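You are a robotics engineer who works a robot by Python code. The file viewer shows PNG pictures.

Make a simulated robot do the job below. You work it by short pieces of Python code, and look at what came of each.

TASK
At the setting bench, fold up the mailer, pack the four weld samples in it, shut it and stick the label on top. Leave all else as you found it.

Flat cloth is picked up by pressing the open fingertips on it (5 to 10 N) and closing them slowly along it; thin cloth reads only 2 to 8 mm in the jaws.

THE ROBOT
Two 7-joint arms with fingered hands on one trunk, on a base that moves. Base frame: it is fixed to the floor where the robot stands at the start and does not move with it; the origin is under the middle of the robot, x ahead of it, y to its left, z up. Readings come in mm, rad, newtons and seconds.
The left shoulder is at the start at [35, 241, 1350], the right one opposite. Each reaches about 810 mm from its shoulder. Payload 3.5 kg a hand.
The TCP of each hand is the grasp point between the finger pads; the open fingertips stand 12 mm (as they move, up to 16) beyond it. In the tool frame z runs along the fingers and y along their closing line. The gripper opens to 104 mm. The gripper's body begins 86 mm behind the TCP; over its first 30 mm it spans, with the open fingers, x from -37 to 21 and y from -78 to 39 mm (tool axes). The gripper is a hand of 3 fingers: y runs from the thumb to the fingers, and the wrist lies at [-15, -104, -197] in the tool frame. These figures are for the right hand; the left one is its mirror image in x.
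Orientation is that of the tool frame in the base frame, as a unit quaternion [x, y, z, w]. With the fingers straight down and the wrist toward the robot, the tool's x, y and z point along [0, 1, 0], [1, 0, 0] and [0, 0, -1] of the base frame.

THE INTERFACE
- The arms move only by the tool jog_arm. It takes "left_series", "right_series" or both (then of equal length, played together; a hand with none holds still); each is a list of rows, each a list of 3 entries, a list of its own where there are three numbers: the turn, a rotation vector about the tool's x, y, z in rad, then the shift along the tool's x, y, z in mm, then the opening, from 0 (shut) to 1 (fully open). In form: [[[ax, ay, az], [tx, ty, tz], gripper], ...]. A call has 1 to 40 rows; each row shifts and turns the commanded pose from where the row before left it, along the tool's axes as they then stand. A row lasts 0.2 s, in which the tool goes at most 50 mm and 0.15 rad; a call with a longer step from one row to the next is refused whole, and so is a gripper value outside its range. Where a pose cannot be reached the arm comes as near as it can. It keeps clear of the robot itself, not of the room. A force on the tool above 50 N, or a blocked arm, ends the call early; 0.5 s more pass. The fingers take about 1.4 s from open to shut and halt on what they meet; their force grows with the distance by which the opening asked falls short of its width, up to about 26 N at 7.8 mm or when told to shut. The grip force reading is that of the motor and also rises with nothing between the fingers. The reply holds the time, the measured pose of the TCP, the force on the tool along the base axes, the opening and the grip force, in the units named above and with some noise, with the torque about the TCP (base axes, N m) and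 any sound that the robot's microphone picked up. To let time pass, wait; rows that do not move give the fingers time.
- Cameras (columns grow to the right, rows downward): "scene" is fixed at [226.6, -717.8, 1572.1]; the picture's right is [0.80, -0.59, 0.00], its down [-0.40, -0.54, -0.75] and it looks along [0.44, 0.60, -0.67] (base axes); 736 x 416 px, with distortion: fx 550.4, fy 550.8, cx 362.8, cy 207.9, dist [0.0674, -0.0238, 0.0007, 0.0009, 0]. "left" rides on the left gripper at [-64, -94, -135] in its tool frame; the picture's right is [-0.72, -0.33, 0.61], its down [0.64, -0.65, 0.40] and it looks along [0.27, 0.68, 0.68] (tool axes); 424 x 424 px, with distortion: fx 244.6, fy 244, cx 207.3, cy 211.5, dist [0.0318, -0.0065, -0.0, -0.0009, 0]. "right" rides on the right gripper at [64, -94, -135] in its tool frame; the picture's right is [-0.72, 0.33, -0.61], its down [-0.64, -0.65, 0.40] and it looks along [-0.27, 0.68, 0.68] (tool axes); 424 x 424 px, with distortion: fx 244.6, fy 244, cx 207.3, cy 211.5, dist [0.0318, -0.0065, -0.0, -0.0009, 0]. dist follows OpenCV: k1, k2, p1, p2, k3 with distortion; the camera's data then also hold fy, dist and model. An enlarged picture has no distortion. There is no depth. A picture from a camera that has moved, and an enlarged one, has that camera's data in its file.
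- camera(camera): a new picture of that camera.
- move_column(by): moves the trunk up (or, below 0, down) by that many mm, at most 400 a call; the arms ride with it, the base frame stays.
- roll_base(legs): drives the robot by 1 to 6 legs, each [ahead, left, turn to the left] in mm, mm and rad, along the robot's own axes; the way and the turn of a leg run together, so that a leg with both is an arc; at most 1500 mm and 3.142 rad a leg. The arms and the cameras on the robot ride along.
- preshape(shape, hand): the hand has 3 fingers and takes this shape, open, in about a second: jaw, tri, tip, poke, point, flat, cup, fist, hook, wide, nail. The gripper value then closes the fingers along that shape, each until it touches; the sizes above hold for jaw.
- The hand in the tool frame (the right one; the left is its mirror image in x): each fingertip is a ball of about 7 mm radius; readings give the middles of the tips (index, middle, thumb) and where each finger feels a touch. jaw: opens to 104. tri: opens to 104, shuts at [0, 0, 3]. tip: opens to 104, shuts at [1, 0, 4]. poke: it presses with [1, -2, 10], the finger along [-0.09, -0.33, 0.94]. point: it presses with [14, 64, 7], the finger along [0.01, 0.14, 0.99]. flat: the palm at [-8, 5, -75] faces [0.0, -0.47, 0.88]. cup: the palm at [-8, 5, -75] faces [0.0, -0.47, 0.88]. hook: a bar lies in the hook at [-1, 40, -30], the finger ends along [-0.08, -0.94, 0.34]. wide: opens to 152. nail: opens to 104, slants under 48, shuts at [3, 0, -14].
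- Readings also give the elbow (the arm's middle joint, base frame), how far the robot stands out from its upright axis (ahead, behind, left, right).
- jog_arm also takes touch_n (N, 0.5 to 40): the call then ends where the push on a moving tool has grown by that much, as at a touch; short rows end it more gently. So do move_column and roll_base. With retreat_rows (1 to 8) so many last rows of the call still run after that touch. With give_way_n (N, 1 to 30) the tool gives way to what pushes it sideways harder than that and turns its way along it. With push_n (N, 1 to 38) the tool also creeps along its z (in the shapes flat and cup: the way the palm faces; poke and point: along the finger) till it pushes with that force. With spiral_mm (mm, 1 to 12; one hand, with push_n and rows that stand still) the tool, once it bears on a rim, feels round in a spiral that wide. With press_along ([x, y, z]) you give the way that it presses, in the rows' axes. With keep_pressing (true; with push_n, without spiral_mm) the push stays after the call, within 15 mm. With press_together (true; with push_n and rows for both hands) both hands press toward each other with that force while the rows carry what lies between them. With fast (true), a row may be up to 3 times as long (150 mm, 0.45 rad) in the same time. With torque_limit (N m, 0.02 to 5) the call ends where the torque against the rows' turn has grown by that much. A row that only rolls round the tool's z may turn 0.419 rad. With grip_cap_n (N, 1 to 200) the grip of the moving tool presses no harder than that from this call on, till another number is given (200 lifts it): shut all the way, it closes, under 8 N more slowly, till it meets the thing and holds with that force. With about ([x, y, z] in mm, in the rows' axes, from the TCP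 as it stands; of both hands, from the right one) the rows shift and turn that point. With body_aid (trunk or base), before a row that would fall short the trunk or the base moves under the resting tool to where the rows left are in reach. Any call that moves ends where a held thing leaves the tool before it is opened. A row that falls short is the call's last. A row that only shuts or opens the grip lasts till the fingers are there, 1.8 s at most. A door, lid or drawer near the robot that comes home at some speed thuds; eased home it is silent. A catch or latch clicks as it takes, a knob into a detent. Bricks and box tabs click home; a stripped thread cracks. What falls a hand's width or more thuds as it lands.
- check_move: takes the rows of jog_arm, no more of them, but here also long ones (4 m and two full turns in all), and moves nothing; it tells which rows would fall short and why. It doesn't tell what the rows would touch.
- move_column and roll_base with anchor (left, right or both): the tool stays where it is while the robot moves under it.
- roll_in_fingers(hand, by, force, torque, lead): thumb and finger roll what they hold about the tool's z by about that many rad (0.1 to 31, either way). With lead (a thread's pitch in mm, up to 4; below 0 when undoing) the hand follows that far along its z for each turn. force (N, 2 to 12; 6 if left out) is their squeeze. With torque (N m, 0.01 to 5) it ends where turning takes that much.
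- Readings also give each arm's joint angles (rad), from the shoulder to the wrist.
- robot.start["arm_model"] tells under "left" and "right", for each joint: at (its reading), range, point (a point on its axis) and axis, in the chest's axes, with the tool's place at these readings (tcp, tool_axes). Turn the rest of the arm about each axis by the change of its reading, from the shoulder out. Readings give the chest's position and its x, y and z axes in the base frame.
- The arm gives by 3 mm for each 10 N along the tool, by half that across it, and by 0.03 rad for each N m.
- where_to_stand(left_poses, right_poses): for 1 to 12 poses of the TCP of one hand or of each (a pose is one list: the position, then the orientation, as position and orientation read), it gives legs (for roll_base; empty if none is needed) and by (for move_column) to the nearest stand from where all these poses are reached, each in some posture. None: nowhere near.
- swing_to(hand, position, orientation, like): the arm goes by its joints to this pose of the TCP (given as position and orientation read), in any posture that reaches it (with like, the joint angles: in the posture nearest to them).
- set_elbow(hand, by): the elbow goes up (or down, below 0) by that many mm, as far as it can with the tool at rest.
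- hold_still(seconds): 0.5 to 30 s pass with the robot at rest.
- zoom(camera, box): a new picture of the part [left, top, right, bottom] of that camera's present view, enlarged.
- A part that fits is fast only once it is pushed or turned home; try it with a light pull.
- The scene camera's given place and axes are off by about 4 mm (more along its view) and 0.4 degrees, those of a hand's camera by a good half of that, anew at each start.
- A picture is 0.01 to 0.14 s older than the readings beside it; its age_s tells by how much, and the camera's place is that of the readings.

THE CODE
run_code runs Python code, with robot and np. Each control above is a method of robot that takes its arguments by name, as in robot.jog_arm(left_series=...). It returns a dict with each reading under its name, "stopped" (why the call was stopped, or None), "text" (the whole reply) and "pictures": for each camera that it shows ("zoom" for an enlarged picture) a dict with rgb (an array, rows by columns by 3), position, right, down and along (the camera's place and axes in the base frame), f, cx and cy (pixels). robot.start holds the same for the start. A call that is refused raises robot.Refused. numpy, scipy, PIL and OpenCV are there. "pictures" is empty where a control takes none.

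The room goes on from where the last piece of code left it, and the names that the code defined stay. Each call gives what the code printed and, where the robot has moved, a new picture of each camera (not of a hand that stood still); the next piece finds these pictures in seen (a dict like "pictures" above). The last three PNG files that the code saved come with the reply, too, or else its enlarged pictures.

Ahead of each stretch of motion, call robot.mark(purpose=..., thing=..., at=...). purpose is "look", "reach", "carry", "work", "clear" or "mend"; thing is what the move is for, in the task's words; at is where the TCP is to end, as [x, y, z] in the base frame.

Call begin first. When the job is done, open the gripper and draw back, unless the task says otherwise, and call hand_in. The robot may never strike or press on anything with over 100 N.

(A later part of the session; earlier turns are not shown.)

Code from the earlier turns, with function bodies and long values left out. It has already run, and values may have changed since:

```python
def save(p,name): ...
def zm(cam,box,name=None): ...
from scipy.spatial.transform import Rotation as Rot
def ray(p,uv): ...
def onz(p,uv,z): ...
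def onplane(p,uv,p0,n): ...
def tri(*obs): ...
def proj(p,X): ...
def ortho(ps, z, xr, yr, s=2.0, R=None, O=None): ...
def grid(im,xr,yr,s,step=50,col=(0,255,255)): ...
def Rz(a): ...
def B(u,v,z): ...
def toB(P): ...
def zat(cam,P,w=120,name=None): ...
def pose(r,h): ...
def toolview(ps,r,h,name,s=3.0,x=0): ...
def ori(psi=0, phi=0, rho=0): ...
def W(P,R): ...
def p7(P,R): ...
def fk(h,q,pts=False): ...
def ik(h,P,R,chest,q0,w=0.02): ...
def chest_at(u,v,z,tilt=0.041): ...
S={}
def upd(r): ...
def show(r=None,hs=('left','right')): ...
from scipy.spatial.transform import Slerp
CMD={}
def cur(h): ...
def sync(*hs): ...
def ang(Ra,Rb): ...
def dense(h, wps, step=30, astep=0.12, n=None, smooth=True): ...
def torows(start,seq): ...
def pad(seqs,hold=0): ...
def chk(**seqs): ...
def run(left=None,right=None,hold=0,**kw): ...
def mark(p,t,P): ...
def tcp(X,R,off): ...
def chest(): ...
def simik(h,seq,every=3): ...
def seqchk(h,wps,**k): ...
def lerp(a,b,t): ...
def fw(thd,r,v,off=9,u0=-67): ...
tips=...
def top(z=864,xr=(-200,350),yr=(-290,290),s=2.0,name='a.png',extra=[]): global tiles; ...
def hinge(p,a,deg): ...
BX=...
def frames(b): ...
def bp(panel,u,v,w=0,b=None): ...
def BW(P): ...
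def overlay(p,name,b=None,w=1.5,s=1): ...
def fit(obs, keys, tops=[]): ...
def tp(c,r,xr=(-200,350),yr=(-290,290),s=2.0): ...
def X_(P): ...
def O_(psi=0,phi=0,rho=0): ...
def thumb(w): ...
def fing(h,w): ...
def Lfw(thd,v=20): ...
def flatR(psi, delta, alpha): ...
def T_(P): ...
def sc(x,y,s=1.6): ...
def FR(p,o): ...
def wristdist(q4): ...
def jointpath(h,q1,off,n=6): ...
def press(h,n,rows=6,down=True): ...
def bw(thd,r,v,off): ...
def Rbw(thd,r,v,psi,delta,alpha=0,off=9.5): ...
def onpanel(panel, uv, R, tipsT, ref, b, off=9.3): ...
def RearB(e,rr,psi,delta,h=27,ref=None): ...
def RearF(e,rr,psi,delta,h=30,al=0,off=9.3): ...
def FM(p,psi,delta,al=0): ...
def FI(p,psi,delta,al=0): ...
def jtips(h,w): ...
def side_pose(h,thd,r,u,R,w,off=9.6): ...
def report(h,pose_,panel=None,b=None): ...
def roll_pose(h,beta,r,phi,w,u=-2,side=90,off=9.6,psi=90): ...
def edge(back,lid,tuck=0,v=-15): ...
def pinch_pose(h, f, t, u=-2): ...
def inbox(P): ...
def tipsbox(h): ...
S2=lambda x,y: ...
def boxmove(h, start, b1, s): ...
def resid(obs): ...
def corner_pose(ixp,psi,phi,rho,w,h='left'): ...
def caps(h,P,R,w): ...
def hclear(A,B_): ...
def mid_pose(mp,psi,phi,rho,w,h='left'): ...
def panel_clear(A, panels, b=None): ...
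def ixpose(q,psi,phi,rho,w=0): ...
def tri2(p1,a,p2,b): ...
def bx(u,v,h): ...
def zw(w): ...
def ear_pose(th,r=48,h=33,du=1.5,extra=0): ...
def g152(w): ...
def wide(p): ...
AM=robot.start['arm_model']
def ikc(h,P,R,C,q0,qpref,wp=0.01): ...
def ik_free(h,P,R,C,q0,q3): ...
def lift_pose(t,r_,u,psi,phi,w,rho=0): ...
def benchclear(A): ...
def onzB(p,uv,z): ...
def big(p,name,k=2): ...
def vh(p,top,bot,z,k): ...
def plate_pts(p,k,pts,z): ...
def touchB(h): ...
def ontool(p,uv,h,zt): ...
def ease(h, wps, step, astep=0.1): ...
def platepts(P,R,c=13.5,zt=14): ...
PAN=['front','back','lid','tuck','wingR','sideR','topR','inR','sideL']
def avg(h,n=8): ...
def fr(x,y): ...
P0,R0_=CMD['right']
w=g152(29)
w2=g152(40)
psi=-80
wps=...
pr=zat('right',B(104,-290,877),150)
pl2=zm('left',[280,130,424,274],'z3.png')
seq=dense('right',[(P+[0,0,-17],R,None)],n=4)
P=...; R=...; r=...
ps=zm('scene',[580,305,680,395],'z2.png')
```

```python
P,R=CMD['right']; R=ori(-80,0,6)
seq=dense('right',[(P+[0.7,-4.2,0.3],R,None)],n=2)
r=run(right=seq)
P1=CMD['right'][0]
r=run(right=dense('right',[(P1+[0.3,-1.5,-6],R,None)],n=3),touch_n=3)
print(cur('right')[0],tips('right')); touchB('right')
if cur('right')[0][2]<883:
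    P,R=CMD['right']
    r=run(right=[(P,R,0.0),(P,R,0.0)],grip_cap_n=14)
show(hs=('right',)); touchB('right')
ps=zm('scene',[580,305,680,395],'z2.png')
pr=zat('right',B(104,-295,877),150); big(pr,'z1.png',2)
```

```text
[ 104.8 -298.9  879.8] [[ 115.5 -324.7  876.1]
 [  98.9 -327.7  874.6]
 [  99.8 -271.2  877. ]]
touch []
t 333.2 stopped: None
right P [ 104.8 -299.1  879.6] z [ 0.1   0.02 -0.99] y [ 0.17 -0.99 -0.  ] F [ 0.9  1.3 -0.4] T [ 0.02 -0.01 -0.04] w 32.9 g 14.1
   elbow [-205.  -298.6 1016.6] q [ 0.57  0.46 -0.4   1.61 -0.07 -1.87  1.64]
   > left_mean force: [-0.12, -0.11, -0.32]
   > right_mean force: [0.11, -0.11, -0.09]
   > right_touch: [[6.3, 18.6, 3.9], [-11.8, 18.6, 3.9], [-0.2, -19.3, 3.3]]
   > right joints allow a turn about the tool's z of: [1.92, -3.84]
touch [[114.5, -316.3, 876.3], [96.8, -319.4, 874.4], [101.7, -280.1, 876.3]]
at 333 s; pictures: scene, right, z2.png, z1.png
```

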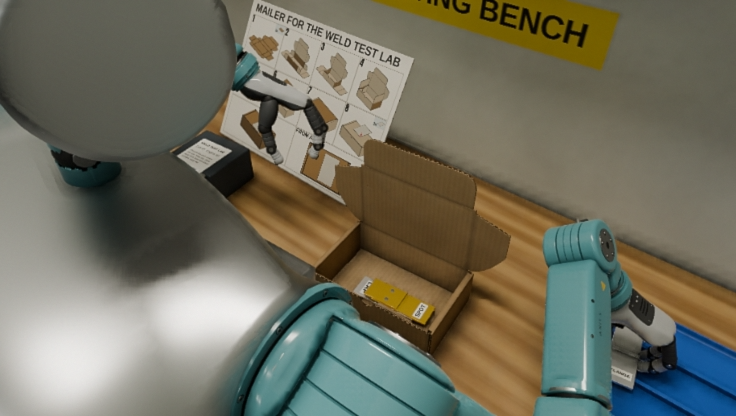

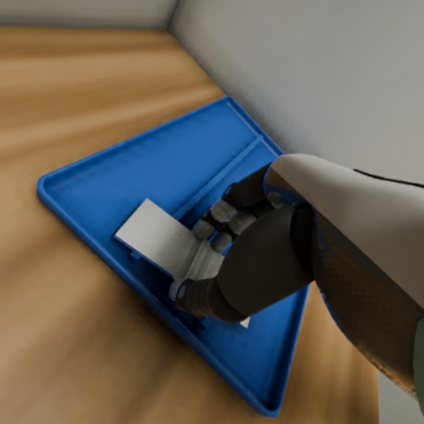

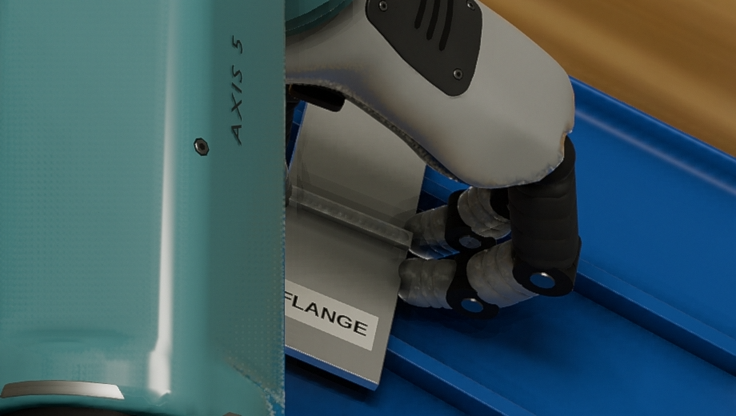

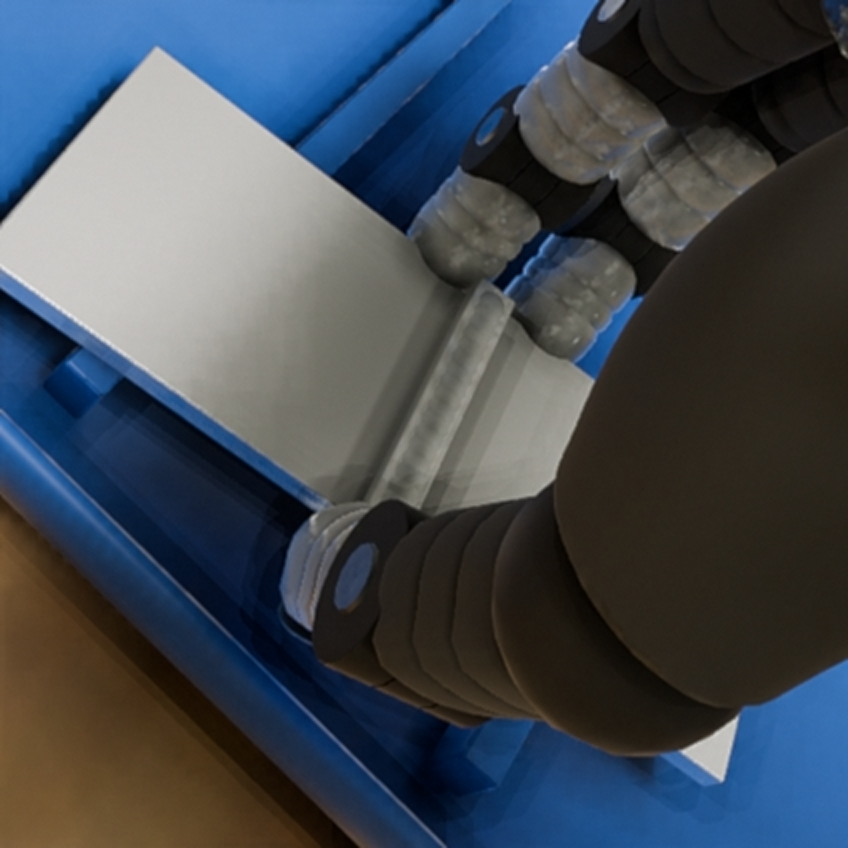

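```python
P,R=CMD['right']; Rf=ori(BX['yaw']+1,0,6)
wps=[(P+[0,0,12],R,0),((98,-298,920),ori(-74,0,6),0),((50,-270,950),ori(-42,0,6),0),(bx(-12,-185,100),ori(-8,0,6),0),(bx(-10,-60,100),ori(2.5,0,6),0),(bx(-8,-15,80),Rf,0),(bx(-8,-10,52),Rf,0),(bx(-8,-10,31),Rf,0)]
seq=ease('right',wps,step=28,astep=0.12)
print(len(seq),min(panel_clear(caps('right',P,R,33),PAN) for P,R,g in seq),min(panel_clear(platepts(P,R,0,9),PAN) for P,R,g in seq))
r=chk(right=seq)
if 'every row' in r['text']:
    mark('carry','weld sample FLANGE',bx(-8,-10,24.5))
    r=run(right=seq)
    if not r['stopped']:
        r=run(right=dense('right',[(bx(-8,-10,19),Rf,0)],step=2.5),touch_n=2.5)
show(hs=('right',)); print(inbox(cur('right')[0]))
pl2=zm('left',[280,130,424,274]); big(pl2,'z1.png',2)
```

```text
22 (8.9, 'front') (18.7, 'topR')
check 22 rows: every row is in reach
right fingertips at the last pose, as now bent (base frame): [[620.0, -278.0, 887.0], [626.0, -294.0, 885.0], [578.0, -301.0, 887.0]]
STOPPED stopped in row 4 (right hand): the force on the tool changed by as much as was asked; the commanded pose now lies on the row's line, as far along as the tool got
t 339.4 stopped: stopped in row 4 (right hand): the force on the tool changed by as much as was asked; the commanded pose now lies on the row's line, as far along as the tool got
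right P [-16.2  25.  884.9] z [-0.    0.1  -0.99] y [1.   0.07 0.  ] F [0.4 0.6 0.5] T [-0.01 -0.01  0.02] w 32.4 g 13.8
   elbow [-233.8 -253.6  978.4] q [ 0.48  0.35 -0.95  2.14  0.04 -1.61  1.02]
   > right_touch: [[5.9, 18.9, 4.9], [-11.2, 19.6, 3.7], [-0.5, -19.0, 3.4]]
   > right joints allow a turn about the tool's z of: [0.698, -4.363]
   > stopped in row 4 (right hand): the force on the tool changed by as much as was asked; the commanded pose now lies on the row's line, as far along as the tool got
[ -7.7 -10.2  23.5]
at 339 s; pictures: scene, right, z1.png
```

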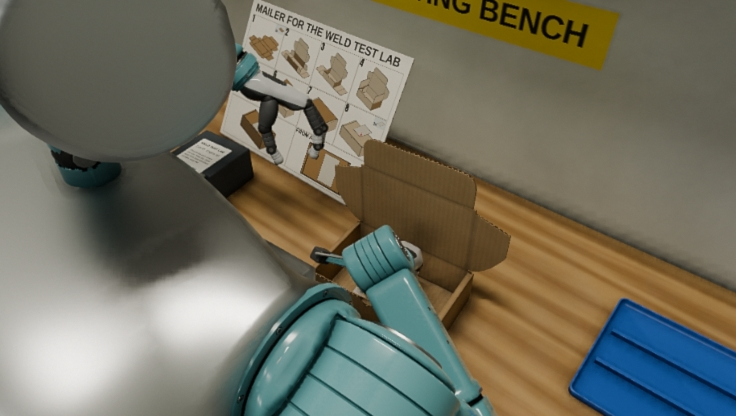

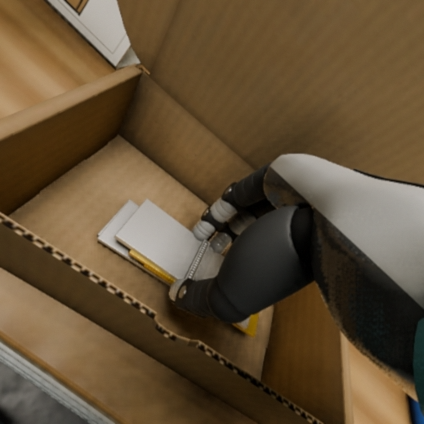

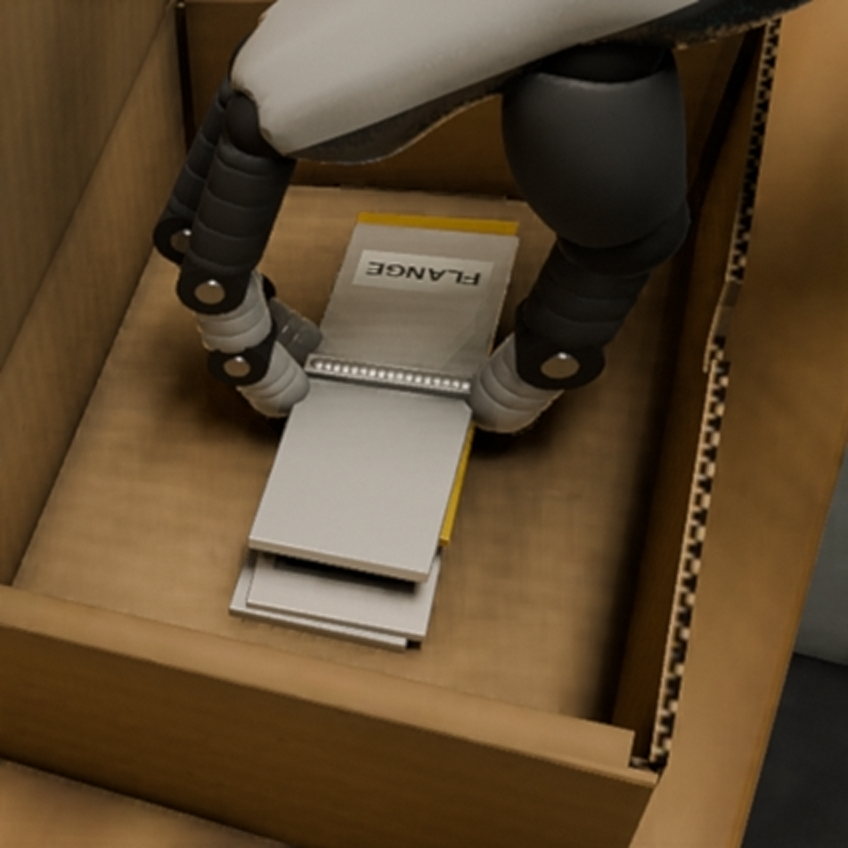

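```python
def Rbox(): return frames(BX)['floor'][:3,:3]
def lidax(al):
    a=np.radians(al); return np.array([-np.sin(a),0,np.cos(a)]),np.array([-np.cos(a),0,-np.sin(a)])
HINGE=np.array([67-63*np.sin(np.radians(BX['back']-90)),0,63.])
def wingpose(h,al,be,th,ga,s=90,d=35,back=0,out=0):
    es,ef=lidax(al); eo=np.array([0,1. if h=='left' else -1.,0])
    ed=lambda b: np.cos(np.radians(b))*eo+np.sin(np.radians(b))*ef
    nn=lambda b: np.sin(np.radians(b))*eo-np.cos(np.radians(b))*ef
    y=-nn(th); z=-np.cos(np.radians(ga))*ed(th)-np.sin(np.radians(ga))*es; x=np.cross(y,z)
    Pb=HINGE+97.5*eo+s*es+(d+out)*ed(be)-(3.5+back)*z
    return bx(*Pb),Rbox()@np.c_[x,y,z]
al0=BX['back']-90+BX['lid']; print(al0,HINGE)
C=chest()
def stateB(al,be,tu=2): 
    b=dict(BX); b['lid']=al-(BX['back']-90); b['wingL']=be; b['wingR']=be; b['tuck']=tu; return b
qs={'right':np.array([0.45,1.0,-0.35,1.9,1.4,-1.2,-0.5]),'left':np.array([0.45,1.0,-0.35,1.9,1.4,-1.2,-0.5])}
for ga0,ga1 in ((40,70),(55,70),(30,65)):
  for h in ('right','left'):
    q=qs[h].copy(); print(h,ga0,ga1)
    for al,be,th,ga in ((al0,0,30,ga0),(3,45,60,ga0),(8,97,92,ga0),(30,97,92,(ga0+ga1)/2),(52,97,92,ga1)):
        P,R=wingpose(h,al,be,th,ga)
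        q,e,a=ik(h,*W(P,R),C,q); o=fk(h,q,True)[2]
        print('  ',al.__round__(),be,P,np.array2string(q,precision=2),'elb',toB(C[0]+C[1]@o[3]).round(),'wr',toB(C[0]+C[1]@o[5]).round(),round(e,1),round(a,1),panel_clear(caps(h,P,R,3),['lid','tuck','topL','topR','front'],stateB(al,be)))
```

```text
1.2502865977684572 [65.5  0.  63. ]
right 40 70
   1 0 [  60.7  -95.4 1016.6] [ 0.78  0.58 -0.35  1.51  1.8  -1.78 -2.33] elb [-169. -328. 1061.] wr [  88. -269. 1155.] 0.0 0.0 (17.2, 'lid')
   3 45 [  31.6  -85.8 1015.1] [ 0.35  0.56 -0.08  2.09  1.48 -1.43 -1.86] elb [-261. -332. 1004.] wr [ -36. -251. 1150.] 0.0 0.0 (18.0, 'lid')
   8 97 [  11.9  -56.4 1010.5] [ 0.02  0.18 -0.11  2.48  0.66 -1.29 -1.52] elb [-349. -226.  947.] wr [-143. -166. 1127.] 1.2 0.2 (18.4, 'lid')
   30 97 [-16.5 -58.1 986.5] [-0.25  0.22 -0.1   2.48  0.73 -0.96 -1.75] elb [-426. -238.  957.] wr [-181. -172. 1076.] 5.4 0.9 (16.4, 'lid')
   52 97 [-33.8 -59.1 953.5] [-0.43  0.3  -0.15  2.41  0.82 -0.61 -1.98] elb [-474. -263.  980.] wr [-213. -172. 1026.] 0.0 0.0 (15.1, 'lid')
left 40 70
   1 0 [  45.2  173.8 1016.6] [ 0.74  0.53 -0.44  1.69  1.73 -1.58 -2.15] elb [-186.  451. 1048.] wr [  52.  349. 1155.] 0.0 0.0 (17.2, 'lid')
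   3 45 [  17.4  161.  1015.1] [ 0.37  0.48 -0.28  2.22  1.21 -1.32 -1.61] elb [-265.  439.  991.] wr [ -69.  317. 1150.] 0.0 0.0 (18.0, 'lid')
   8 97 [   1.1  129.5 1010.5] [ 0.05  0.08 -0.46  2.47  0.21 -1.26 -1.31] elb [-353.  318.  943.] wr [-167.  219. 1127.] 0.0 0.0 (18.4, 'lid')
   30 97 [-27.2 127.9 986.5] [-0.18  0.17 -0.52  2.48  0.11 -0.93 -1.36] elb [-421.  344.  950.] wr [-208.  218. 1081.] 0.5 0.1 (16.4, 'lid')
   52 97 [-44.5 127.  953.5] [-0.33  0.25 -0.54  2.38  0.04 -0.55 -1.41] elb [-466.  365.  966.] wr [-235.  219. 1026.] 0.0 0.0 (15.1, 'lid')
right 55 70
   1 0 [  61.   -94.8 1017.2] [ 0.93  0.55 -0.49  1.48  1.73 -1.87 -2.13] elb [-141. -318. 1086.] wr [ 105. -232. 1188.] 0.0 0.0 (15.5, 'lid')
   3 45 [  32.1  -85.4 1015.8] [ 0.58  0.63 -0.27  2.    1.49 -1.55 -1.6 ] elb [-213. -343. 1037.] wr [  -3. -229. 1184.] 0.0 0.0 (16.0, 'lid')
   8 97 [  12.4  -56.4 1011.2] [ 0.28  0.41 -0.24  2.42  0.79 -1.45 -1.09] elb [-274. -287.  976.] wr [-108. -164. 1165.] 0.0 0.0 (16.4, 'lid')
   30 97 [-16.2 -58.1 986.9] [-0.07  0.52 -0.25  2.48  0.66 -0.95 -1.3 ] elb [-370. -320.  979.] wr [-163. -173. 1097.] 8.2 1.3 (15.7, 'lid')
   52 97 [-33.8 -59.1 953.5] [-0.36  0.57 -0.31  2.41  0.51 -0.43 -1.53] elb [-442. -331. 1000.] wr [-213. -172. 1026.] 0.0 0.0 (15.1, 'lid')
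left 55 70
   1 0 [  45.6  173.3 1017.2] [ 0.91  0.49 -0.57  1.62  1.67 -1.71 -1.92] elb [-151.  437. 1075.] wr [  74.  315. 1188.] 0.0 0.0 (15.5, 'lid')
   3 45 [  18.   160.7 1015.8] [ 0.62  0.52 -0.44  2.11  1.28 -1.46 -1.35] elb [-210.  447. 1025.] wr [ -34.  299. 1184.] 0.0 0.0 (16.0, 'lid')
   8 97 [   1.7  129.6 1011.2] [ 0.38  0.27 -0.55  2.42  0.43 -1.49 -0.86] elb [-260.  375.  969.] wr [-131.  223. 1165.] 0.0 0.0 (16.4, 'lid')
   30 97 [-27.  128.  986.9] [ 0.23  0.53 -0.82  2.48  0.03 -1.07 -0.71] elb [-310.  441.  979.] wr [-190.  219. 1100.] 5.4 0.2 (15.7, 'lid')
   52 97 [-44.5 127.  953.5] [-0.08  0.54 -0.82  2.38 -0.43 -0.63 -0.71] elb [-395.  443.  977.] wr [-235.  219. 1026.] 0.0 0.0 (15.1, 'lid')
right 30 65
   1 0 [  60.6  -95.7 1016.1] [ 0.68  0.56 -0.25  1.5   1.85 -1.75 -2.49] elb [-186. -326. 1044.] wr [  78. -289. 1128.] 0.0 0.0 (18.7, 'lid')
   3 45 [  31.3  -86.  1014.6] [ 0.22  0.48  0.04  2.1   1.5  -1.38 -2.08] elb [-292. -313.  983.] wr [ -53. -263. 1121.] 0.0 0.0 (19.5, 'lid')
   8 97 [  11.6  -56.4 1010. ] [-0.14  0.02 -0.03  2.48  0.69 -1.15 -1.87] elb [-397. -180.  945.] wr [-163. -165. 1097.] 0.2 0.0 (19.9, 'lid')
   30 97 [-16.6 -58.1 986. ] [-0.35  0.06 -0.04  2.47  0.82 -0.9  -2.07] elb [-458. -194.  961.] wr [-197. -169. 1058.] 0.0 0.0 (17.3, 'lid')
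   52 97 [-33.9 -59.1 953.2] [-0.48  0.15 -0.08  2.37  1.04 -0.63 -2.36] elb [-493. -220.  979.] wr [-219. -172. 1009.] 0.0 0.0 (15.5, 'lid')
left 30 65
   1 0 [  45.   174.1 1016.1] [ 0.63  0.52 -0.35  1.7   1.77 -1.53 -2.32] elb [-208.  451. 1029.] wr [  40.  368. 1128.] 0.0 0.0 (18.7, 'lid')
   3 45 [  17.1  161.1 1014.6] [ 0.22  0.4  -0.17  2.25  1.21 -1.24 -1.86] elb [-304.  420.  971.] wr [ -88.  327. 1121.] 0.0 0.0 (19.5, 'lid')
   8 97 [   0.9  129.5 1010. ] [-0.18 -0.11 -0.37  2.46  0.23 -1.04 -1.72] elb [-419.  262.  950.] wr [-185.  218. 1097.] 0.0 0.0 (19.9, 'lid')
   30 97 [-27.3 127.9 986. ] [-0.35 -0.   -0.41  2.45  0.26 -0.75 -1.79] elb [-472.  292.  962.] wr [-219.  217. 1058.] 0.0 0.0 (17.3, 'lid')
   52 97 [-44.6 126.9 953.2] [-0.44  0.13 -0.45  2.34  0.31 -0.44 -1.84] elb [-495.  329.  973.] wr [-241.  218. 1009.] 0.0 0.0 (15.5, 'lid')
at 339 s; pictures: none, as the robot has not moved
```

```python
print(robot.start['chest position'] if 'chest position' in robot.start else [k for k in robot.start.keys()]); print(robot.start.get('chest axes'),robot.start.get('trunk travel left (down, up)'))
C0=chest(); print(C0)
Cu=(C0[0]+np.array([-8,-2.5,90.]),C0[1])
for ga0,ga1,th1 in ((50,70,85),(40,65,80)):
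  for h in ('right','left'):
    q=qs[h].copy(); print(h,ga0,ga1)
    for al,be,th,ga in ((al0,0,30,ga0),(3,45,58,ga0),(8,97,th1,ga0),(30,97,th1,(ga0+ga1)/2),(52,97,th1,ga1)):
        P,R=wingpose(h,al,be,th,ga)
        q,e,a=ik(h,*W(P,R),Cu,q); o=fk(h,q,True)[2]
        print('  ',al.__round__(),be,P,np.array2string(q,precision=2),'elb',toB(Cu[0]+Cu[1]@o[3]).round(),'wr',toB(Cu[0]+Cu[1]@o[5]).round(),round(e,1),round(a,1))
p=robot.camera(camera='left')['pictures']['left']; overlay(p,'l.png',s=2)
p=zm('scene',[290,120,540,370]); overlay(p,'s.png',s=1.5)
```

```text
[14.4, -0.1, 1351.0]
[[0.9992, 0.0, -0.041], [0.0, 1.0, 0.0], [0.041, 0.0, 0.9992]] [-445.0, 309.0]
(array([ 240.5, -355.2, 1247. ]), array([[ 1. , -0.3,  0.1],
       [ 0.3,  1. ,  0. ],
       [-0.1,  0. ,  1. ]]))
right 50 70
   1 0 [  60.9  -95.  1017. ] [ 0.79  0.53 -0.52  1.32  1.65 -1.74 -2.43] elb [-171. -313. 1147.] wr [  99. -245. 1178.] 0.0 0.0
   3 45 [  32.   -85.6 1015.6] [ 0.39  0.6  -0.29  1.86  1.44 -1.37 -1.95] elb [-261. -336. 1100.] wr [ -10. -238. 1174.] 0.0 0.0
   8 97 [  12.3  -56.7 1011. ] [ 0.05  0.35 -0.19  2.21  0.85 -1.16 -1.57] elb [-348. -274. 1049.] wr [-108. -178. 1156.] 0.0 0.0
   30 97 [-16.3 -58.3 986.7] [-0.21  0.38 -0.2   2.24  0.83 -0.81 -1.84] elb [-420. -283. 1058.] wr [-165. -179. 1103.] 0.0 0.0
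   52 97 [-33.8 -59.3 953.5] [-0.3   0.56 -0.39  2.1   0.93 -0.28 -2.08] elb [-437. -327. 1083.] wr [-204. -178. 1036.] 0.0 0.0
left 50 70
   1 0 [  45.4  173.5 1017. ] [ 0.75  0.48 -0.59  1.49  1.6  -1.57 -2.23] elb [-188.  434. 1132.] wr [  66.  327. 1178.] 0.0 0.0
   3 45 [  17.8  160.9 1015.6] [ 0.4   0.5  -0.43  1.97  1.22 -1.26 -1.71] elb [-270.  441. 1084.] wr [ -41.  307. 1174.] 0.0 0.0
   8 97 [   1.5  129.9 1011. ] [ 0.07  0.21 -0.42  2.23  0.48 -1.15 -1.36] elb [-355.  357. 1037.] wr [-132.  236. 1156.] 0.0 0.0
   30 97 [-27.  128.2 986.7] [-0.16  0.26 -0.48  2.24  0.33 -0.78 -1.5 ] elb [-423.  370. 1043.] wr [-188.  231. 1103.] 0.0 0.0
   52 97 [-44.5 127.1 953.5] [-0.29  0.3  -0.54  2.09  0.23 -0.34 -1.62] elb [-461.  379. 1055.] wr [-228.  225. 1036.] 0.0 0.0
right 40 65
   1 0 [  60.7  -95.4 1016.6] [ 0.71  0.54 -0.42  1.31  1.71 -1.71 -2.59] elb [-188. -316. 1133.] wr [  88. -269. 1155.] 0.0 0.0
   3 45 [  31.7  -85.9 1015.1] [ 0.25  0.55 -0.17  1.88  1.47 -1.31 -2.16] elb [-292. -326. 1082.] wr [ -30. -253. 1150.] 0.0 0.0
   8 97 [  11.9  -57.  1010.5] [-0.05  0.3  -0.11  2.18  0.98 -1.07 -1.92] elb [-377. -262. 1045.] wr [-120. -192. 1131.] 0.0 0.0
   30 97 [-16.5 -58.5 986.3] [-0.26  0.31 -0.13  2.19  1.02 -0.8  -2.21] elb [-436. -265. 1055.] wr [-168. -189. 1086.] 0.0 0.0
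   52 97 [-33.9 -59.4 953.2] [-0.38  0.31 -0.17  2.07  1.28 -0.54 -2.71] elb [-469. -264. 1066.] wr [-204. -184. 1027.] 0.0 0.0
left 40 65
   1 0 [  45.2  173.8 1016.6] [ 0.65  0.49 -0.5   1.51  1.66 -1.51 -2.4 ] elb [-210.  439. 1116.] wr [  52.  349. 1155.] 0.0 0.0
   3 45 [  17.4  161.1 1015.1] [ 0.25  0.46 -0.32  2.01  1.23 -1.17 -1.93] elb [-307.  432. 1067.] wr [ -64.  320. 1150.] 0.0 0.0
   8 97 [   1.1  130.1 1010.5] [-0.05  0.15 -0.32  2.22  0.6  -1.01 -1.72] elb [-391.  342. 1035.] wr [-145.  249. 1131.] 0.0 0.0
   30 97 [-27.2 128.4 986.3] [-0.23  0.21 -0.4   2.2   0.53 -0.69 -1.89] elb [-445.  356. 1045.] wr [-193.  241. 1086.] 0.0 0.0
   52 97 [-44.6 127.3 953.2] [-0.31  0.28 -0.5   2.06  0.5  -0.3  -2.02] elb [-466.  376. 1056.] wr [-228.  232. 1027.] 0.0 0.0
at 339 s; pictures: l.png, s.png
```

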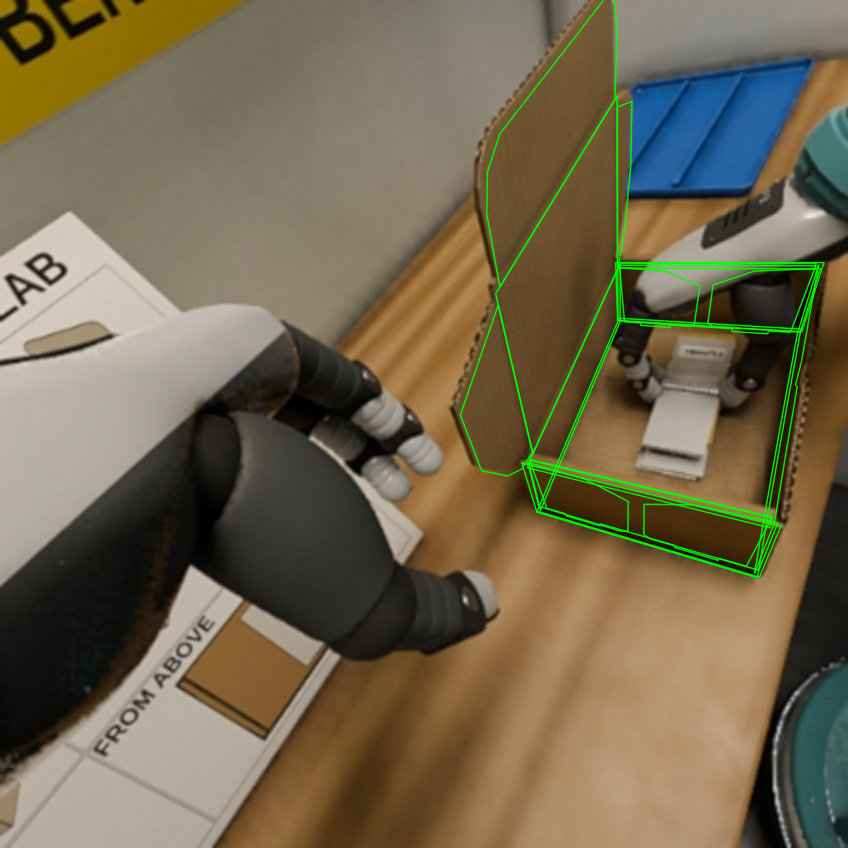

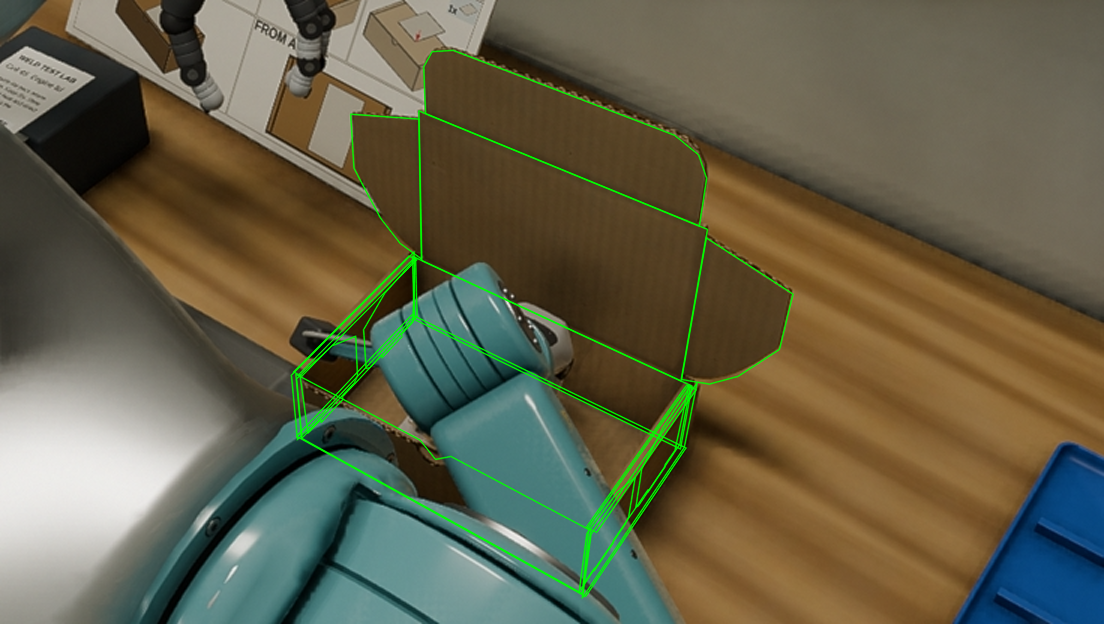

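```python
def foldwps(h,ga0=50,ga1=70,th0=30,th1=85,a1=52):
    L=[]
    for t in np.linspace(0,1,8)[1:]: L.append(wingpose(h,al0+(8-al0)*t,97*t,th0+(th1-th0)*t,ga0))
    for t in np.linspace(0,1,6)[1:]: L.append(wingpose(h,8+(a1-8)*t,97,th1,ga0+(ga1-ga0)*t))
    return L
def simpath(h,poses,q,C,start=None,every=4,pref=None):
    prev=start; out=[]
    for P,R in poses:
        if prev is not None:
            n=int(max(np.linalg.norm(P-prev[0])/25,ang(prev[1],R)/0.12))+1
            sl=Slerp([0,1],Rot.from_matrix([prev[1],R]))
            for t in np.linspace(0,1,n+1)[1:]: out.append((prev[0]+(P-prev[0])*t,sl(t).as_matrix()))
        else: out.append((P,R))
        prev=(P,R)
    for i,(P,R) in enumerate(out):
        q,e,a=ik(h,*W(P,R),C,q) if pref is None else ikc(h,*W(P,R),C,q,pref)
        if i%every==0 or i==len(out)-1:
            o=fk(h,q,True)[2]; print(i,P,np.array2string(q,precision=2),'elb',toB(C[0]+C[1]@o[3]).round(),'wr',toB(C[0]+C[1]@o[5]).round(),round(e,1),round(a,1))
    return q
Pl,Rl=cur('left'); qL=np.array(S['r']['left_joint angles'])
pre=wingpose('left',al0,0,30,50,out=40)
gp=wingpose('left',al0,0,30,50)
q=simpath('left',[pre,gp]+foldwps('left'),qL,Cu,start=(Pl+[0,0,90],Rl))
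print(np.array(AM['left']['range']).T)
```

```text
0 [  20.2  244.  1125.1] [ 2.27  0.94 -2.47  1.98 -0.79  0.38  2.83] elb [-205.  542. 1425.] wr [ -14.  381. 1299.] 0.0 0.0
4 [  25.6  236.8 1099.7] [ 1.94  1.02 -2.16  1.9  -0.74  0.49  2.23] elb [-200.  553. 1368.] wr [  -2.  385. 1265.] 0.0 0.0
8 [  31.   229.6 1074.3] [ 1.68  1.   -1.93  1.78 -0.66  0.65  1.63] elb [-191.  548. 1328.] wr [  17.  386. 1234.] 0.0 0.0
12 [  36.4  222.4 1048.8] [ 1.53  0.93 -1.8   1.65 -0.65  0.83  1.12] elb [-177.  535. 1300.] wr [  38.  381. 1206.] 0.0 0.0
16 [  41.8  215.2 1023.4] [ 1.44  0.84 -1.74  1.51 -0.7   1.    0.67] elb [-160.  515. 1280.] wr [  59.  370. 1184.] 0.0 0.0
20 [  40.4  172.6 1016.8] [ 1.44  0.77 -1.75  1.58 -0.77  0.87  0.7 ] elb [-148.  501. 1276.] wr [  49.  327. 1178.] 0.0 0.0
24 [  21.7  165.2 1015.5] [ 1.52  0.87 -1.93  1.88 -0.96  0.42  1.04] elb [-166.  523. 1293.] wr [ -18.  317. 1175.] 0.0 0.0
28 [   8.1  151.4 1013.4] [ 1.9   0.63 -2.53  2.09 -0.81 -0.28  1.23] elb [-124.  476. 1371.] wr [ -77.  290. 1167.] 0.0 0.0
32 [   2.   134.3 1011.4] [ 1.85  0.49 -2.52  2.21 -0.4  -0.73  1.03] elb [-102.  439. 1362.] wr [-123.  248. 1158.] 0.0 0.0
36 [-31.5 127.9 980.7] [ 1.54  0.4  -2.54  2.22 -0.58 -1.25  0.84] elb [ -95.  413. 1275.] wr [-198.  229. 1091.] 0.0 0.0
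38 [-44.5 127.1 953.5] [ 1.33  0.37 -2.54  2.09 -0.76 -1.4   0.74] elb [-111.  404. 1217.] wr [-228.  225. 1036.] 0.0 0.0
[[-1.2 -0.4 -2.6  0.  -2.9 -2.  -3. ]
 [ 3.   2.6  2.6  2.5  2.9  2.   3. ]]
at 339 s; pictures: none, as the robot has not moved
```

```python
endL=foldwps('left')[-1]
RgL=ori(BX['yaw'],0,-55)
gL=(bx(0,80,25),RgL); preG=(bx(-5,130,60),RgL)
q2=simpath('left',[(endL[0]+[-40,25,25],endL[1]),preG,gL],q,Cu,start=endL)
print('label'); 
lab=(np.array([-52,500,927.]),ori(0,65))
q3=simpath('left',[(bx(-10,170,80),RgL),(np.array([-100,490,935.]),lab[1]),lab],q2,Cu,start=gL)
print('right')
Pr,Rr=cur('right'); qR=np.array(S['r']['right_joint angles'])
preR=wingpose('right',al0,0,30,50,out=40); gR=wingpose('right',al0,0,30,50)
q4=simpath('right',[(bx(-20,-130,135),ori(40,5,15)),preR,gR]+foldwps('right'),qR,Cu,start=(Pr+[0,0,90],Rr))
endR=foldwps('right')[-1]
q5=simpath('right',[(endR[0]+[-40,-25,25],endR[1]),(bx(-60,-90,165),ori(85,40)),(bx(-75,-88,55),ori(85,40))],q4,Cu,start=endR)
```

```text
0 [-57.9 135.4 961.9] [ 1.32  0.41 -2.54  2.15 -0.8  -1.42  0.69] elb [-117.  417. 1216.] wr [-241.  234. 1044.] 0.0 0.0
4 [-78.8 153.3 973.3] [ 1.28  0.57 -2.48  2.27 -0.84 -1.38  0.79] elb [-140.  458. 1214.] wr [-257.  250. 1067.] 0.0 0.0
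8 [-67.4 155.7 962.9] [ 1.27  0.68 -2.36  2.26 -0.77 -1.22  1.2 ] elb [-155.  484. 1220.] wr [-232.  257. 1075.] 0.0 0.0
12 [-55.9 158.  952.6] [ 1.25  0.78 -2.25  2.22 -0.71 -1.02  1.62] elb [-174.  506. 1225.] wr [-204.  271. 1076.] 0.0 0.0
16 [-44.4 160.4 942.2] [ 1.19  0.86 -2.12  2.13 -0.7  -0.81  2.06] elb [-193.  523. 1222.] wr [-177.  290. 1067.] 0.0 0.0
20 [-33.  162.8 931.8] [ 1.07  0.91 -1.96  2.01 -0.74 -0.59  2.53] elb [-213.  532. 1210.] wr [-153.  311. 1049.] 0.0 0.0
24 [-21.5 165.2 921.4] [ 0.8   0.93 -1.65  1.86 -0.84 -0.35  2.97] elb [-246.  533. 1179.] wr [-136.  329. 1022.] 0.0 0.0
27 [-13.7 115.5 886.4] [ 0.77  0.73 -1.66  1.7  -0.84 -0.39  2.96] elb [-226.  490. 1144.] wr [-128.  279.  987.] 0.0 0.0
label
0 [-16.7 133.4 897.4] [ 0.78  0.8  -1.65  1.76 -0.85 -0.38  2.96] elb [-232.  506. 1155.] wr [-131.  297.  998.] 0.0 0.0
4 [-28.8 204.8 941.4] [ 0.7   1.07 -1.5   1.93 -0.87 -0.24  2.97] elb [-278.  559. 1197.] wr [-143.  369. 1042.] 0.0 0.0
8 [-52.5 299.9 939.3] [ 0.5   1.26 -1.51  2.04 -1.24 -0.68  2.92] elb [-328.  585. 1225.] wr [-223.  411. 1032.] 0.0 0.0
12 [-76.3 394.9 937.1] [ 0.34  1.29 -1.56  1.9  -1.5  -1.18  2.84] elb [-350.  588. 1226.] wr [-286.  452.  990.] 0.0 0.0
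16 [-100.  490.  935.] [ 0.21  1.17 -1.55  1.52 -1.62 -1.64  2.79] elb [-360.  573. 1193.] wr [-323.  505.  924.] 0.0 0.0
18 [-52. 500. 927.] [ 0.3   1.12 -1.52  1.41 -1.6  -1.52  2.86] elb [-344.  566. 1182.] wr [-275.  515.  916.] 0.0 0.0
right
0 [-17.1   5.  978.5] [ 0.48  0.46 -0.89  2.17  0.18 -1.48  0.93] elb [-241. -287. 1082.] wr [-115.  -54. 1171.] 0.0 0.0
4 [-20.6 -75.2 992.8] [ 0.46  0.91 -0.74  2.17  0.85 -0.96  0.45] elb [-269. -400. 1156.] wr [ -85. -190. 1174.] 0.0 0.0
8 [  -7.4 -101.9  999.8] [ 0.5   1.01 -0.73  2.01  1.39 -0.78 -0.36] elb [-270. -419. 1181.] wr [ -53. -243. 1167.] 0.0 0.0
12 [  11.4 -110.7 1004.4] [ 0.53  0.94 -0.66  1.83  1.73 -0.93 -1.11] elb [-258. -407. 1171.] wr [ -16. -267. 1162.] 0.0 0.0
16 [  30.3 -119.5 1009. ] [ 0.63  0.85 -0.64  1.63  1.88 -1.21 -1.69] elb [-232. -387. 1164.] wr [  27. -282. 1163.] 0.0 0.0
20 [  49.1 -128.3 1013.6] [ 0.77  0.75 -0.67  1.41  1.89 -1.49 -2.18] elb [-198. -365. 1168.] wr [  71. -287. 1169.] 0.0 0.0
24 [  62.1 -114.9 1017. ] [ 0.88  0.66 -0.72  1.29  1.83 -1.64 -2.5 ] elb [-169. -342. 1174.] wr [ 100. -265. 1178.] 0.0 0.0
28 [  45.7  -93.1 1016.3] [ 0.72  0.75 -0.67  1.59  1.78 -1.38 -2.26] elb [-206. -364. 1159.] wr [  48. -249. 1177.] 0.0 0.0
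32 [  28.1  -84.1 1014.5] [ 0.52  0.85 -0.61  1.88  1.63 -1.06 -1.96] elb [-251. -389. 1152.] wr [ -17. -237. 1171.] 0.0 0.0
36 [  16.3  -69.5 1012.4] [ 0.35  0.86 -0.58  2.1   1.25 -0.83 -1.55] elb [-284. -391. 1139.] wr [ -74. -208. 1163.] 0.0 0.0
40 [  -0.3  -57.4 1002.6] [ 0.1   0.74 -0.51  2.24  0.74 -0.73 -1.27] elb [-335. -368. 1104.] wr [-132. -178. 1137.] 0.0 0.0
44 [-33.8 -59.3 953.5] [-0.21  0.69 -0.54  2.1   0.45 -0.17 -1.5 ] elb [-410. -357. 1098.] wr [-204. -178. 1036.] 0.0 0.0
0 [-47.1 -67.6 961.9] [-0.28  0.72 -0.5   2.16  0.44 -0.16 -1.5 ] elb [-423. -366. 1107.] wr [-218. -186. 1045.] 0.0 0.0
4 [-72.1 -79.8 986.5] [-0.3   0.93 -0.45  2.3   0.66 -0.22 -1.34] elb [-410. -410. 1149.] wr [-219. -215. 1088.] 0.0 0.0
8 [ -68.8  -71.  1002.5] [ 0.07  1.13 -0.65  2.24  1.58 -0.3  -1.56] elb [-340. -440. 1190.] wr [-158. -239. 1120.] 0.0 0.0
12 [ -65.4  -62.1 1018.4] [ 0.19  1.01 -0.56  2.04  2.07 -0.7  -1.56] elb [-319. -421. 1165.] wr [ -95. -259. 1121.] 0.0 0.0
16 [-69.8 -57.2 982.4] [ 0.22  0.88 -0.59  1.8   2.21 -0.89 -1.61] elb [-311. -395. 1134.] wr [ -73. -265. 1066.] 0.0 0.0
19 [-78.9 -56.5 916.4] [ 0.18  0.76 -0.62  1.59  2.21 -0.95 -1.8 ] elb [-317. -370. 1108.] wr [ -82. -264. 1000.] 0.0 0.0
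at 339 s; pictures: none, as the robot has not moved
```

```python
P0,R0_=CMD['right']
print(min(panel_clear(caps('right',P0+[0,0,dz],R0_,41),PAN) for dz in range(0,91,10)))
mark('clear','weld sample FLANGE',P0+[0,0,90])
r=run(right=[(P0,R0_,g152(41)/104.)])
r=upd(robot.move_column(by=90)); sync()
show(); print(chest())
pl2=zat('left',B(*bx(-8,-10,20)),150); big(pl2,'z1.png',2)
```

```text
(4.1, 'front')
t 342.2 stopped: None
left P [  19.8  246.3 1130.8] z [-0.2  -0.3  -0.93] y [ 0.79 -0.61  0.02] F [0.5 0.2 1. ] T [-0.02 -0.02  0.02] w 41.6 g 0.1
   elbow [-206.7  527.4 1446.7] q [ 2.28  0.87 -2.56  1.94 -0.68  0.37  2.87]
right P [-17.4  24.3 973.8] z [-0.01  0.1  -0.99] y [ 1.    0.07 -0.  ] F [-0.5 -0.5  0.4] T [0.   0.   0.01] w 40.2 g 0.0
   elbow [-293.9 -195.1 1044. ] q [ 0.24  0.13 -0.68  2.08 -0.1  -1.57  0.68]
(array([ 222.8, -361. , 1336.8]), array([[ 1. , -0.3,  0. ],
       [ 0.3,  1. ,  0. ],
       [-0. ,  0. ,  1. ]]))
at 342 s; pictures: scene, right, left, z1.png
```

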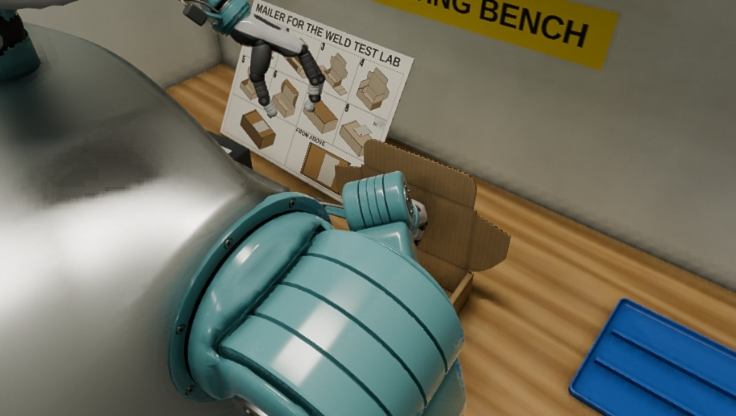

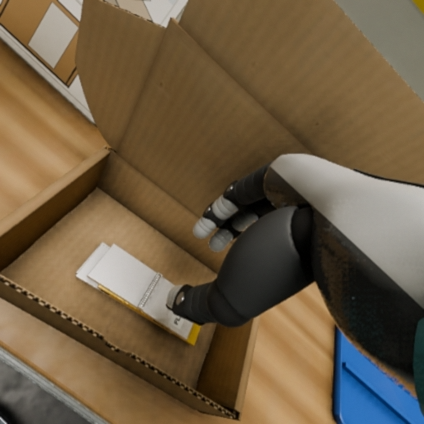

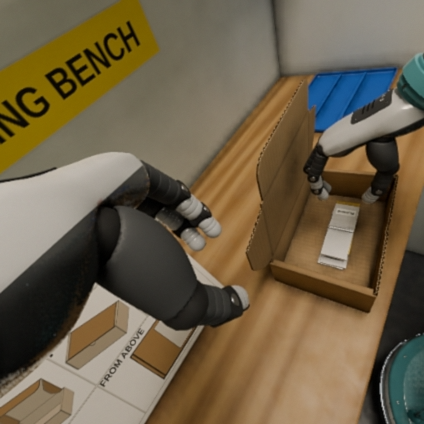

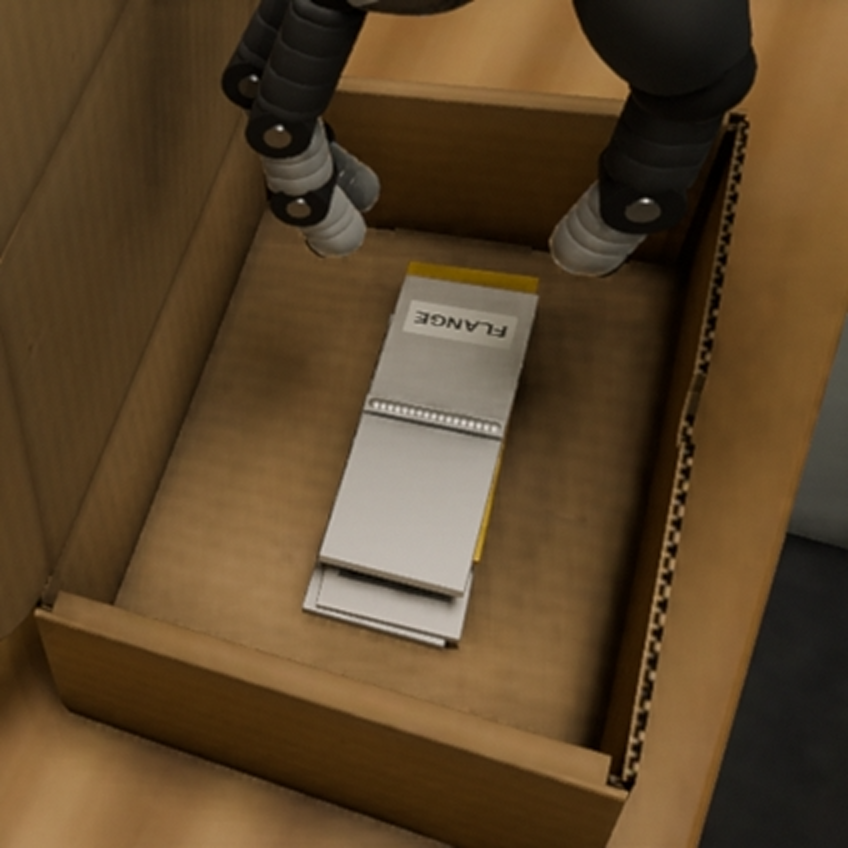

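```python
w=g152(30); GA0=50; TH0=28
ALLP=['lid','tuck','wingL','wingR','topL','topR','front','back','sideL','sideR']
gR=wingpose('right',al0,-4.9,TH0,GA0); preR=wingpose('right',al0,-4.9,TH0,GA0,out=38,back=8)
gL=wingpose('left',al0,0.4,TH0,GA0); preL=wingpose('left',al0,0.4,TH0,GA0,out=38,back=8)
wR=[(bx(-15,-90,130),ori(35,3,12),w),(bx(20,-175,150),Slerp([0,1],Rot.from_matrix([ori(35,3,12),preR[1]]))(0.65).as_matrix(),w),(preR[0],preR[1],w)]
wL=[(preL[0],preL[1],w)]
sR=ease('right',wR,step=28,astep=0.12); n=len(sR)
sL=ease('left',wL,step=28,astep=0.12*ang(CMD['left'][1],preL[1])/0.12/(n-2))
print(len(sR),len(sL))
for h,s in (('right',sR),('left',sL)):
    print(h,min(panel_clear(caps(h,P,R,g*152),ALLP) for P,R,g in s)); simik(h,s,every=6)
for h,a,b in (('right',preR,gR),('left',preL,gL)):
    print(h,[panel_clear(caps(h,a[0]+(b[0]-a[0])*t,a[1],30),ALLP) for t in np.linspace(0,1,6)])
def cardclear(A):
    # card: front edge from (116,199) going left, leaning back to u=262 at z=1129
    u0=116+(A[:,2]-860)*146/269.; d=(u0-A[:,0])*0.88; dv=np.maximum(0,183-A[:,1]); return round(float((np.hypot(np.maximum(d,0),dv)-A[:,3]).min()),1)
print('card',min(cardclear(caps('left',P,R,30)) for P,R,g in sL))
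r=chk(left=sL,right=sR)
```

```text
25 25
right (8.4, 'wingR')
0 [-17.7  16.7 975.5] [ 0.23  0.17 -0.66  2.11 -0.03 -1.55  0.64] elb [-295.4 -208.1 1045. ] wr [-117.3  -31.8 1169.8] 0.0 0.0
6 [-18.  -70.3 994.7] [ 0.22  0.61 -0.37  2.11  0.89 -1.2  -0.06] elb [-301.9 -337.4 1090.2] wr [ -78.8 -190.3 1173.4] 0.0 0.0
12 [  -0.1 -122.6 1004.5] [ 0.27  0.74 -0.28  1.86  1.52 -1.18 -1.11] elb [-293.9 -371.9 1119.6] wr [ -35.3 -274.8 1164.6] 0.0 0.0
18 [  28.9 -137.9 1014. ] [ 0.53  0.67 -0.36  1.51  1.72 -1.55 -1.94] elb [-235.1 -352.4 1132.9] wr [  37.5 -299.6 1168.3] 0.0 0.0
24 [  67.1 -137.  1023.2] [ 0.83  0.55 -0.51  1.14  1.66 -1.84 -2.58] elb [-167.1 -317.1 1165.8] wr [ 110.4 -285.5 1184.8] 0.0 0.0
left (10.0, 'wingL')
0 [  20.1  245.8 1129. ] [ 2.26  0.88 -2.54  1.93 -0.68  0.37  2.83] elb [-208.   530.5 1439.5] wr [ -14.4  379.9 1304.7] 0.0 0.0
6 [  25.1  238.3 1102.7] [ 1.91  0.99 -2.19  1.85 -0.68  0.5   2.2 ] elb [-204.6  547.8 1373.8] wr [  -1.7  386.6 1268. ] 0.0 0.0
12 [  30.3  230.4 1074.6] [ 1.62  0.97 -1.92  1.71 -0.6   0.7   1.52] elb [-193.5  542.1 1327.3] wr [  20.3  388.1 1232.8] 0.0 0.0
18 [  35.6  222.4 1046.5] [ 1.47  0.88 -1.79  1.55 -0.62  0.93  0.95] elb [-175.8  523.7 1297.8] wr [  46.   381.  1203.9] 0.0 0.0
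24 [  40.   215.8 1023.1] [ 1.4   0.79 -1.74  1.42 -0.7   1.09  0.52] elb [-159.7  503.3 1281. ] wr [  65.8  368.3 1184.7] 0.0 0.0
right [(8.4, 'wingR'), (7.1, 'wingR'), (6.6, 'wingR'), (6.0, 'wingR'), (5.5, 'wingR'), (4.9, 'wingR')]
left [(10.2, 'wingL'), (8.5, 'wingL'), (8.1, 'wingL'), (7.6, 'wingL'), (7.1, 'wingL'), (6.6, 'wingL')]
card 119.2
check 25 rows: every row is in reach
left fingertips at the last pose, as now bent (base frame): [[580.0, -113.0, 1017.0], [590.0, -122.0, 1028.0], [622.0, -74.0, 1023.0]]
right fingertips at the last pose, as now bent (base frame): [[699.0, -422.0, 1017.0], [700.0, -408.0, 1029.0], [754.0, -426.0, 1023.0]]
at 342 s; pictures: scene
```

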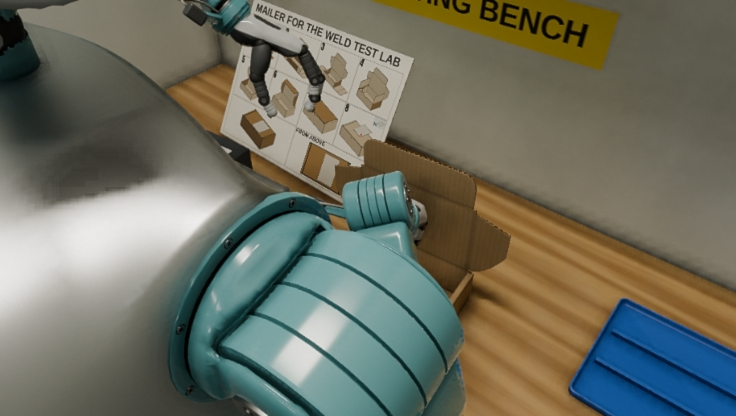

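```python
w=g152(36)
wR=[(bx(-15,-90,130),ori(35,3,12),w),(bx(20,-175,150),Slerp([0,1],Rot.from_matrix([ori(35,3,12),preR[1]]))(0.65).as_matrix(),w),(preR[0],preR[1],w),(gR[0],gR[1],w)]
sR=ease('right',wR,step=26,astep=0.125); n=len(sR)
wL=[(preL[0],preL[1],w),(gL[0],gL[1],w)]
sL=ease('left',wL,step=20,astep=ang(CMD['left'][1],preL[1])/(n-4.2))
print(len(sR),len(sL))
cl=[min(panel_clear(caps(h,P,R,g*152),ALLP) for P,R,g in s) for h,s in (('right',sR),('left',sL))]; print(cl)
r=chk(left=sL,right=sR)
if 'every row' in r['text'] and min(c[0] for c in cl)>4:
    mark('reach',"the mailer's lid wings",gR[0])
    r=run(left=sL,right=sR,hold=1)
show(); tipsbox('left'); tipsbox('right')
for h in ('left','right'):
    p=robot.camera(camera=h)['pictures'][h]; overlay(p,h[0]+'.png',s=2)
```

```text
26 26
[(7.4, 'wingR'), (9.3, 'wingL')]
check 26 rows: every row is in reach
left fingertips at the last pose, as now bent (base frame): [[597.0, -153.0, 1011.0], [607.0, -162.0, 1022.0], [639.0, -113.0, 1017.0]]
right fingertips at the last pose, as now bent (base frame): [[684.0, -382.0, 1011.0], [686.0, -369.0, 1022.0], [740.0, -387.0, 1016.0]]
t 348.1 stopped: None
left P [  45.5  173.5 1020. ] z [ 0.36 -0.55 -0.76] y [-0.85 -0.52 -0.02] F [1.1 0.5 0.7] T [-0.01 -0.03 -0.01] w 36.6 g 0.1
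   elbow [-141.8  477.4 1271.9] q [ 1.37  0.7  -1.71  1.41 -0.74  1.04  0.59]
right P [  66.2  -93.2 1020. ] z [ 0.28  0.58 -0.76] y [-0.91  0.41 -0.02] F [-0.   0.6 -0.3] T [-0.03 -0.    0.04] w 36.6 g 0.0
   elbow [-159.8 -304.3 1159.6] q [ 0.83  0.5  -0.58  1.19  1.67 -1.76 -2.51]
   > left joints allow a turn about the tool's z of: [2.967, -4.189]
   > right joints allow a turn about the tool's z of: [2.094, -0.873]
left tips tool [[-6.1, 25.2, 3.7], [10.7, 25.8, 4.0], [-1.0, -26.0, 2.7]]  box [[39.3, 124.6, 151.2], [44.6, 112.8, 162.0], [85.9, 145.8, 156.5]]
right tips tool [[6.7, 25.2, 4.7], [-10.6, 25.4, 4.2], [-0.4, -26.3, 3.3]]  box [[44.6, -123.1, 150.3], [50.3, -111.5, 161.9], [92.2, -143.1, 156.8]]
at 348 s; pictures: scene, right, left, l.png, r.png
```

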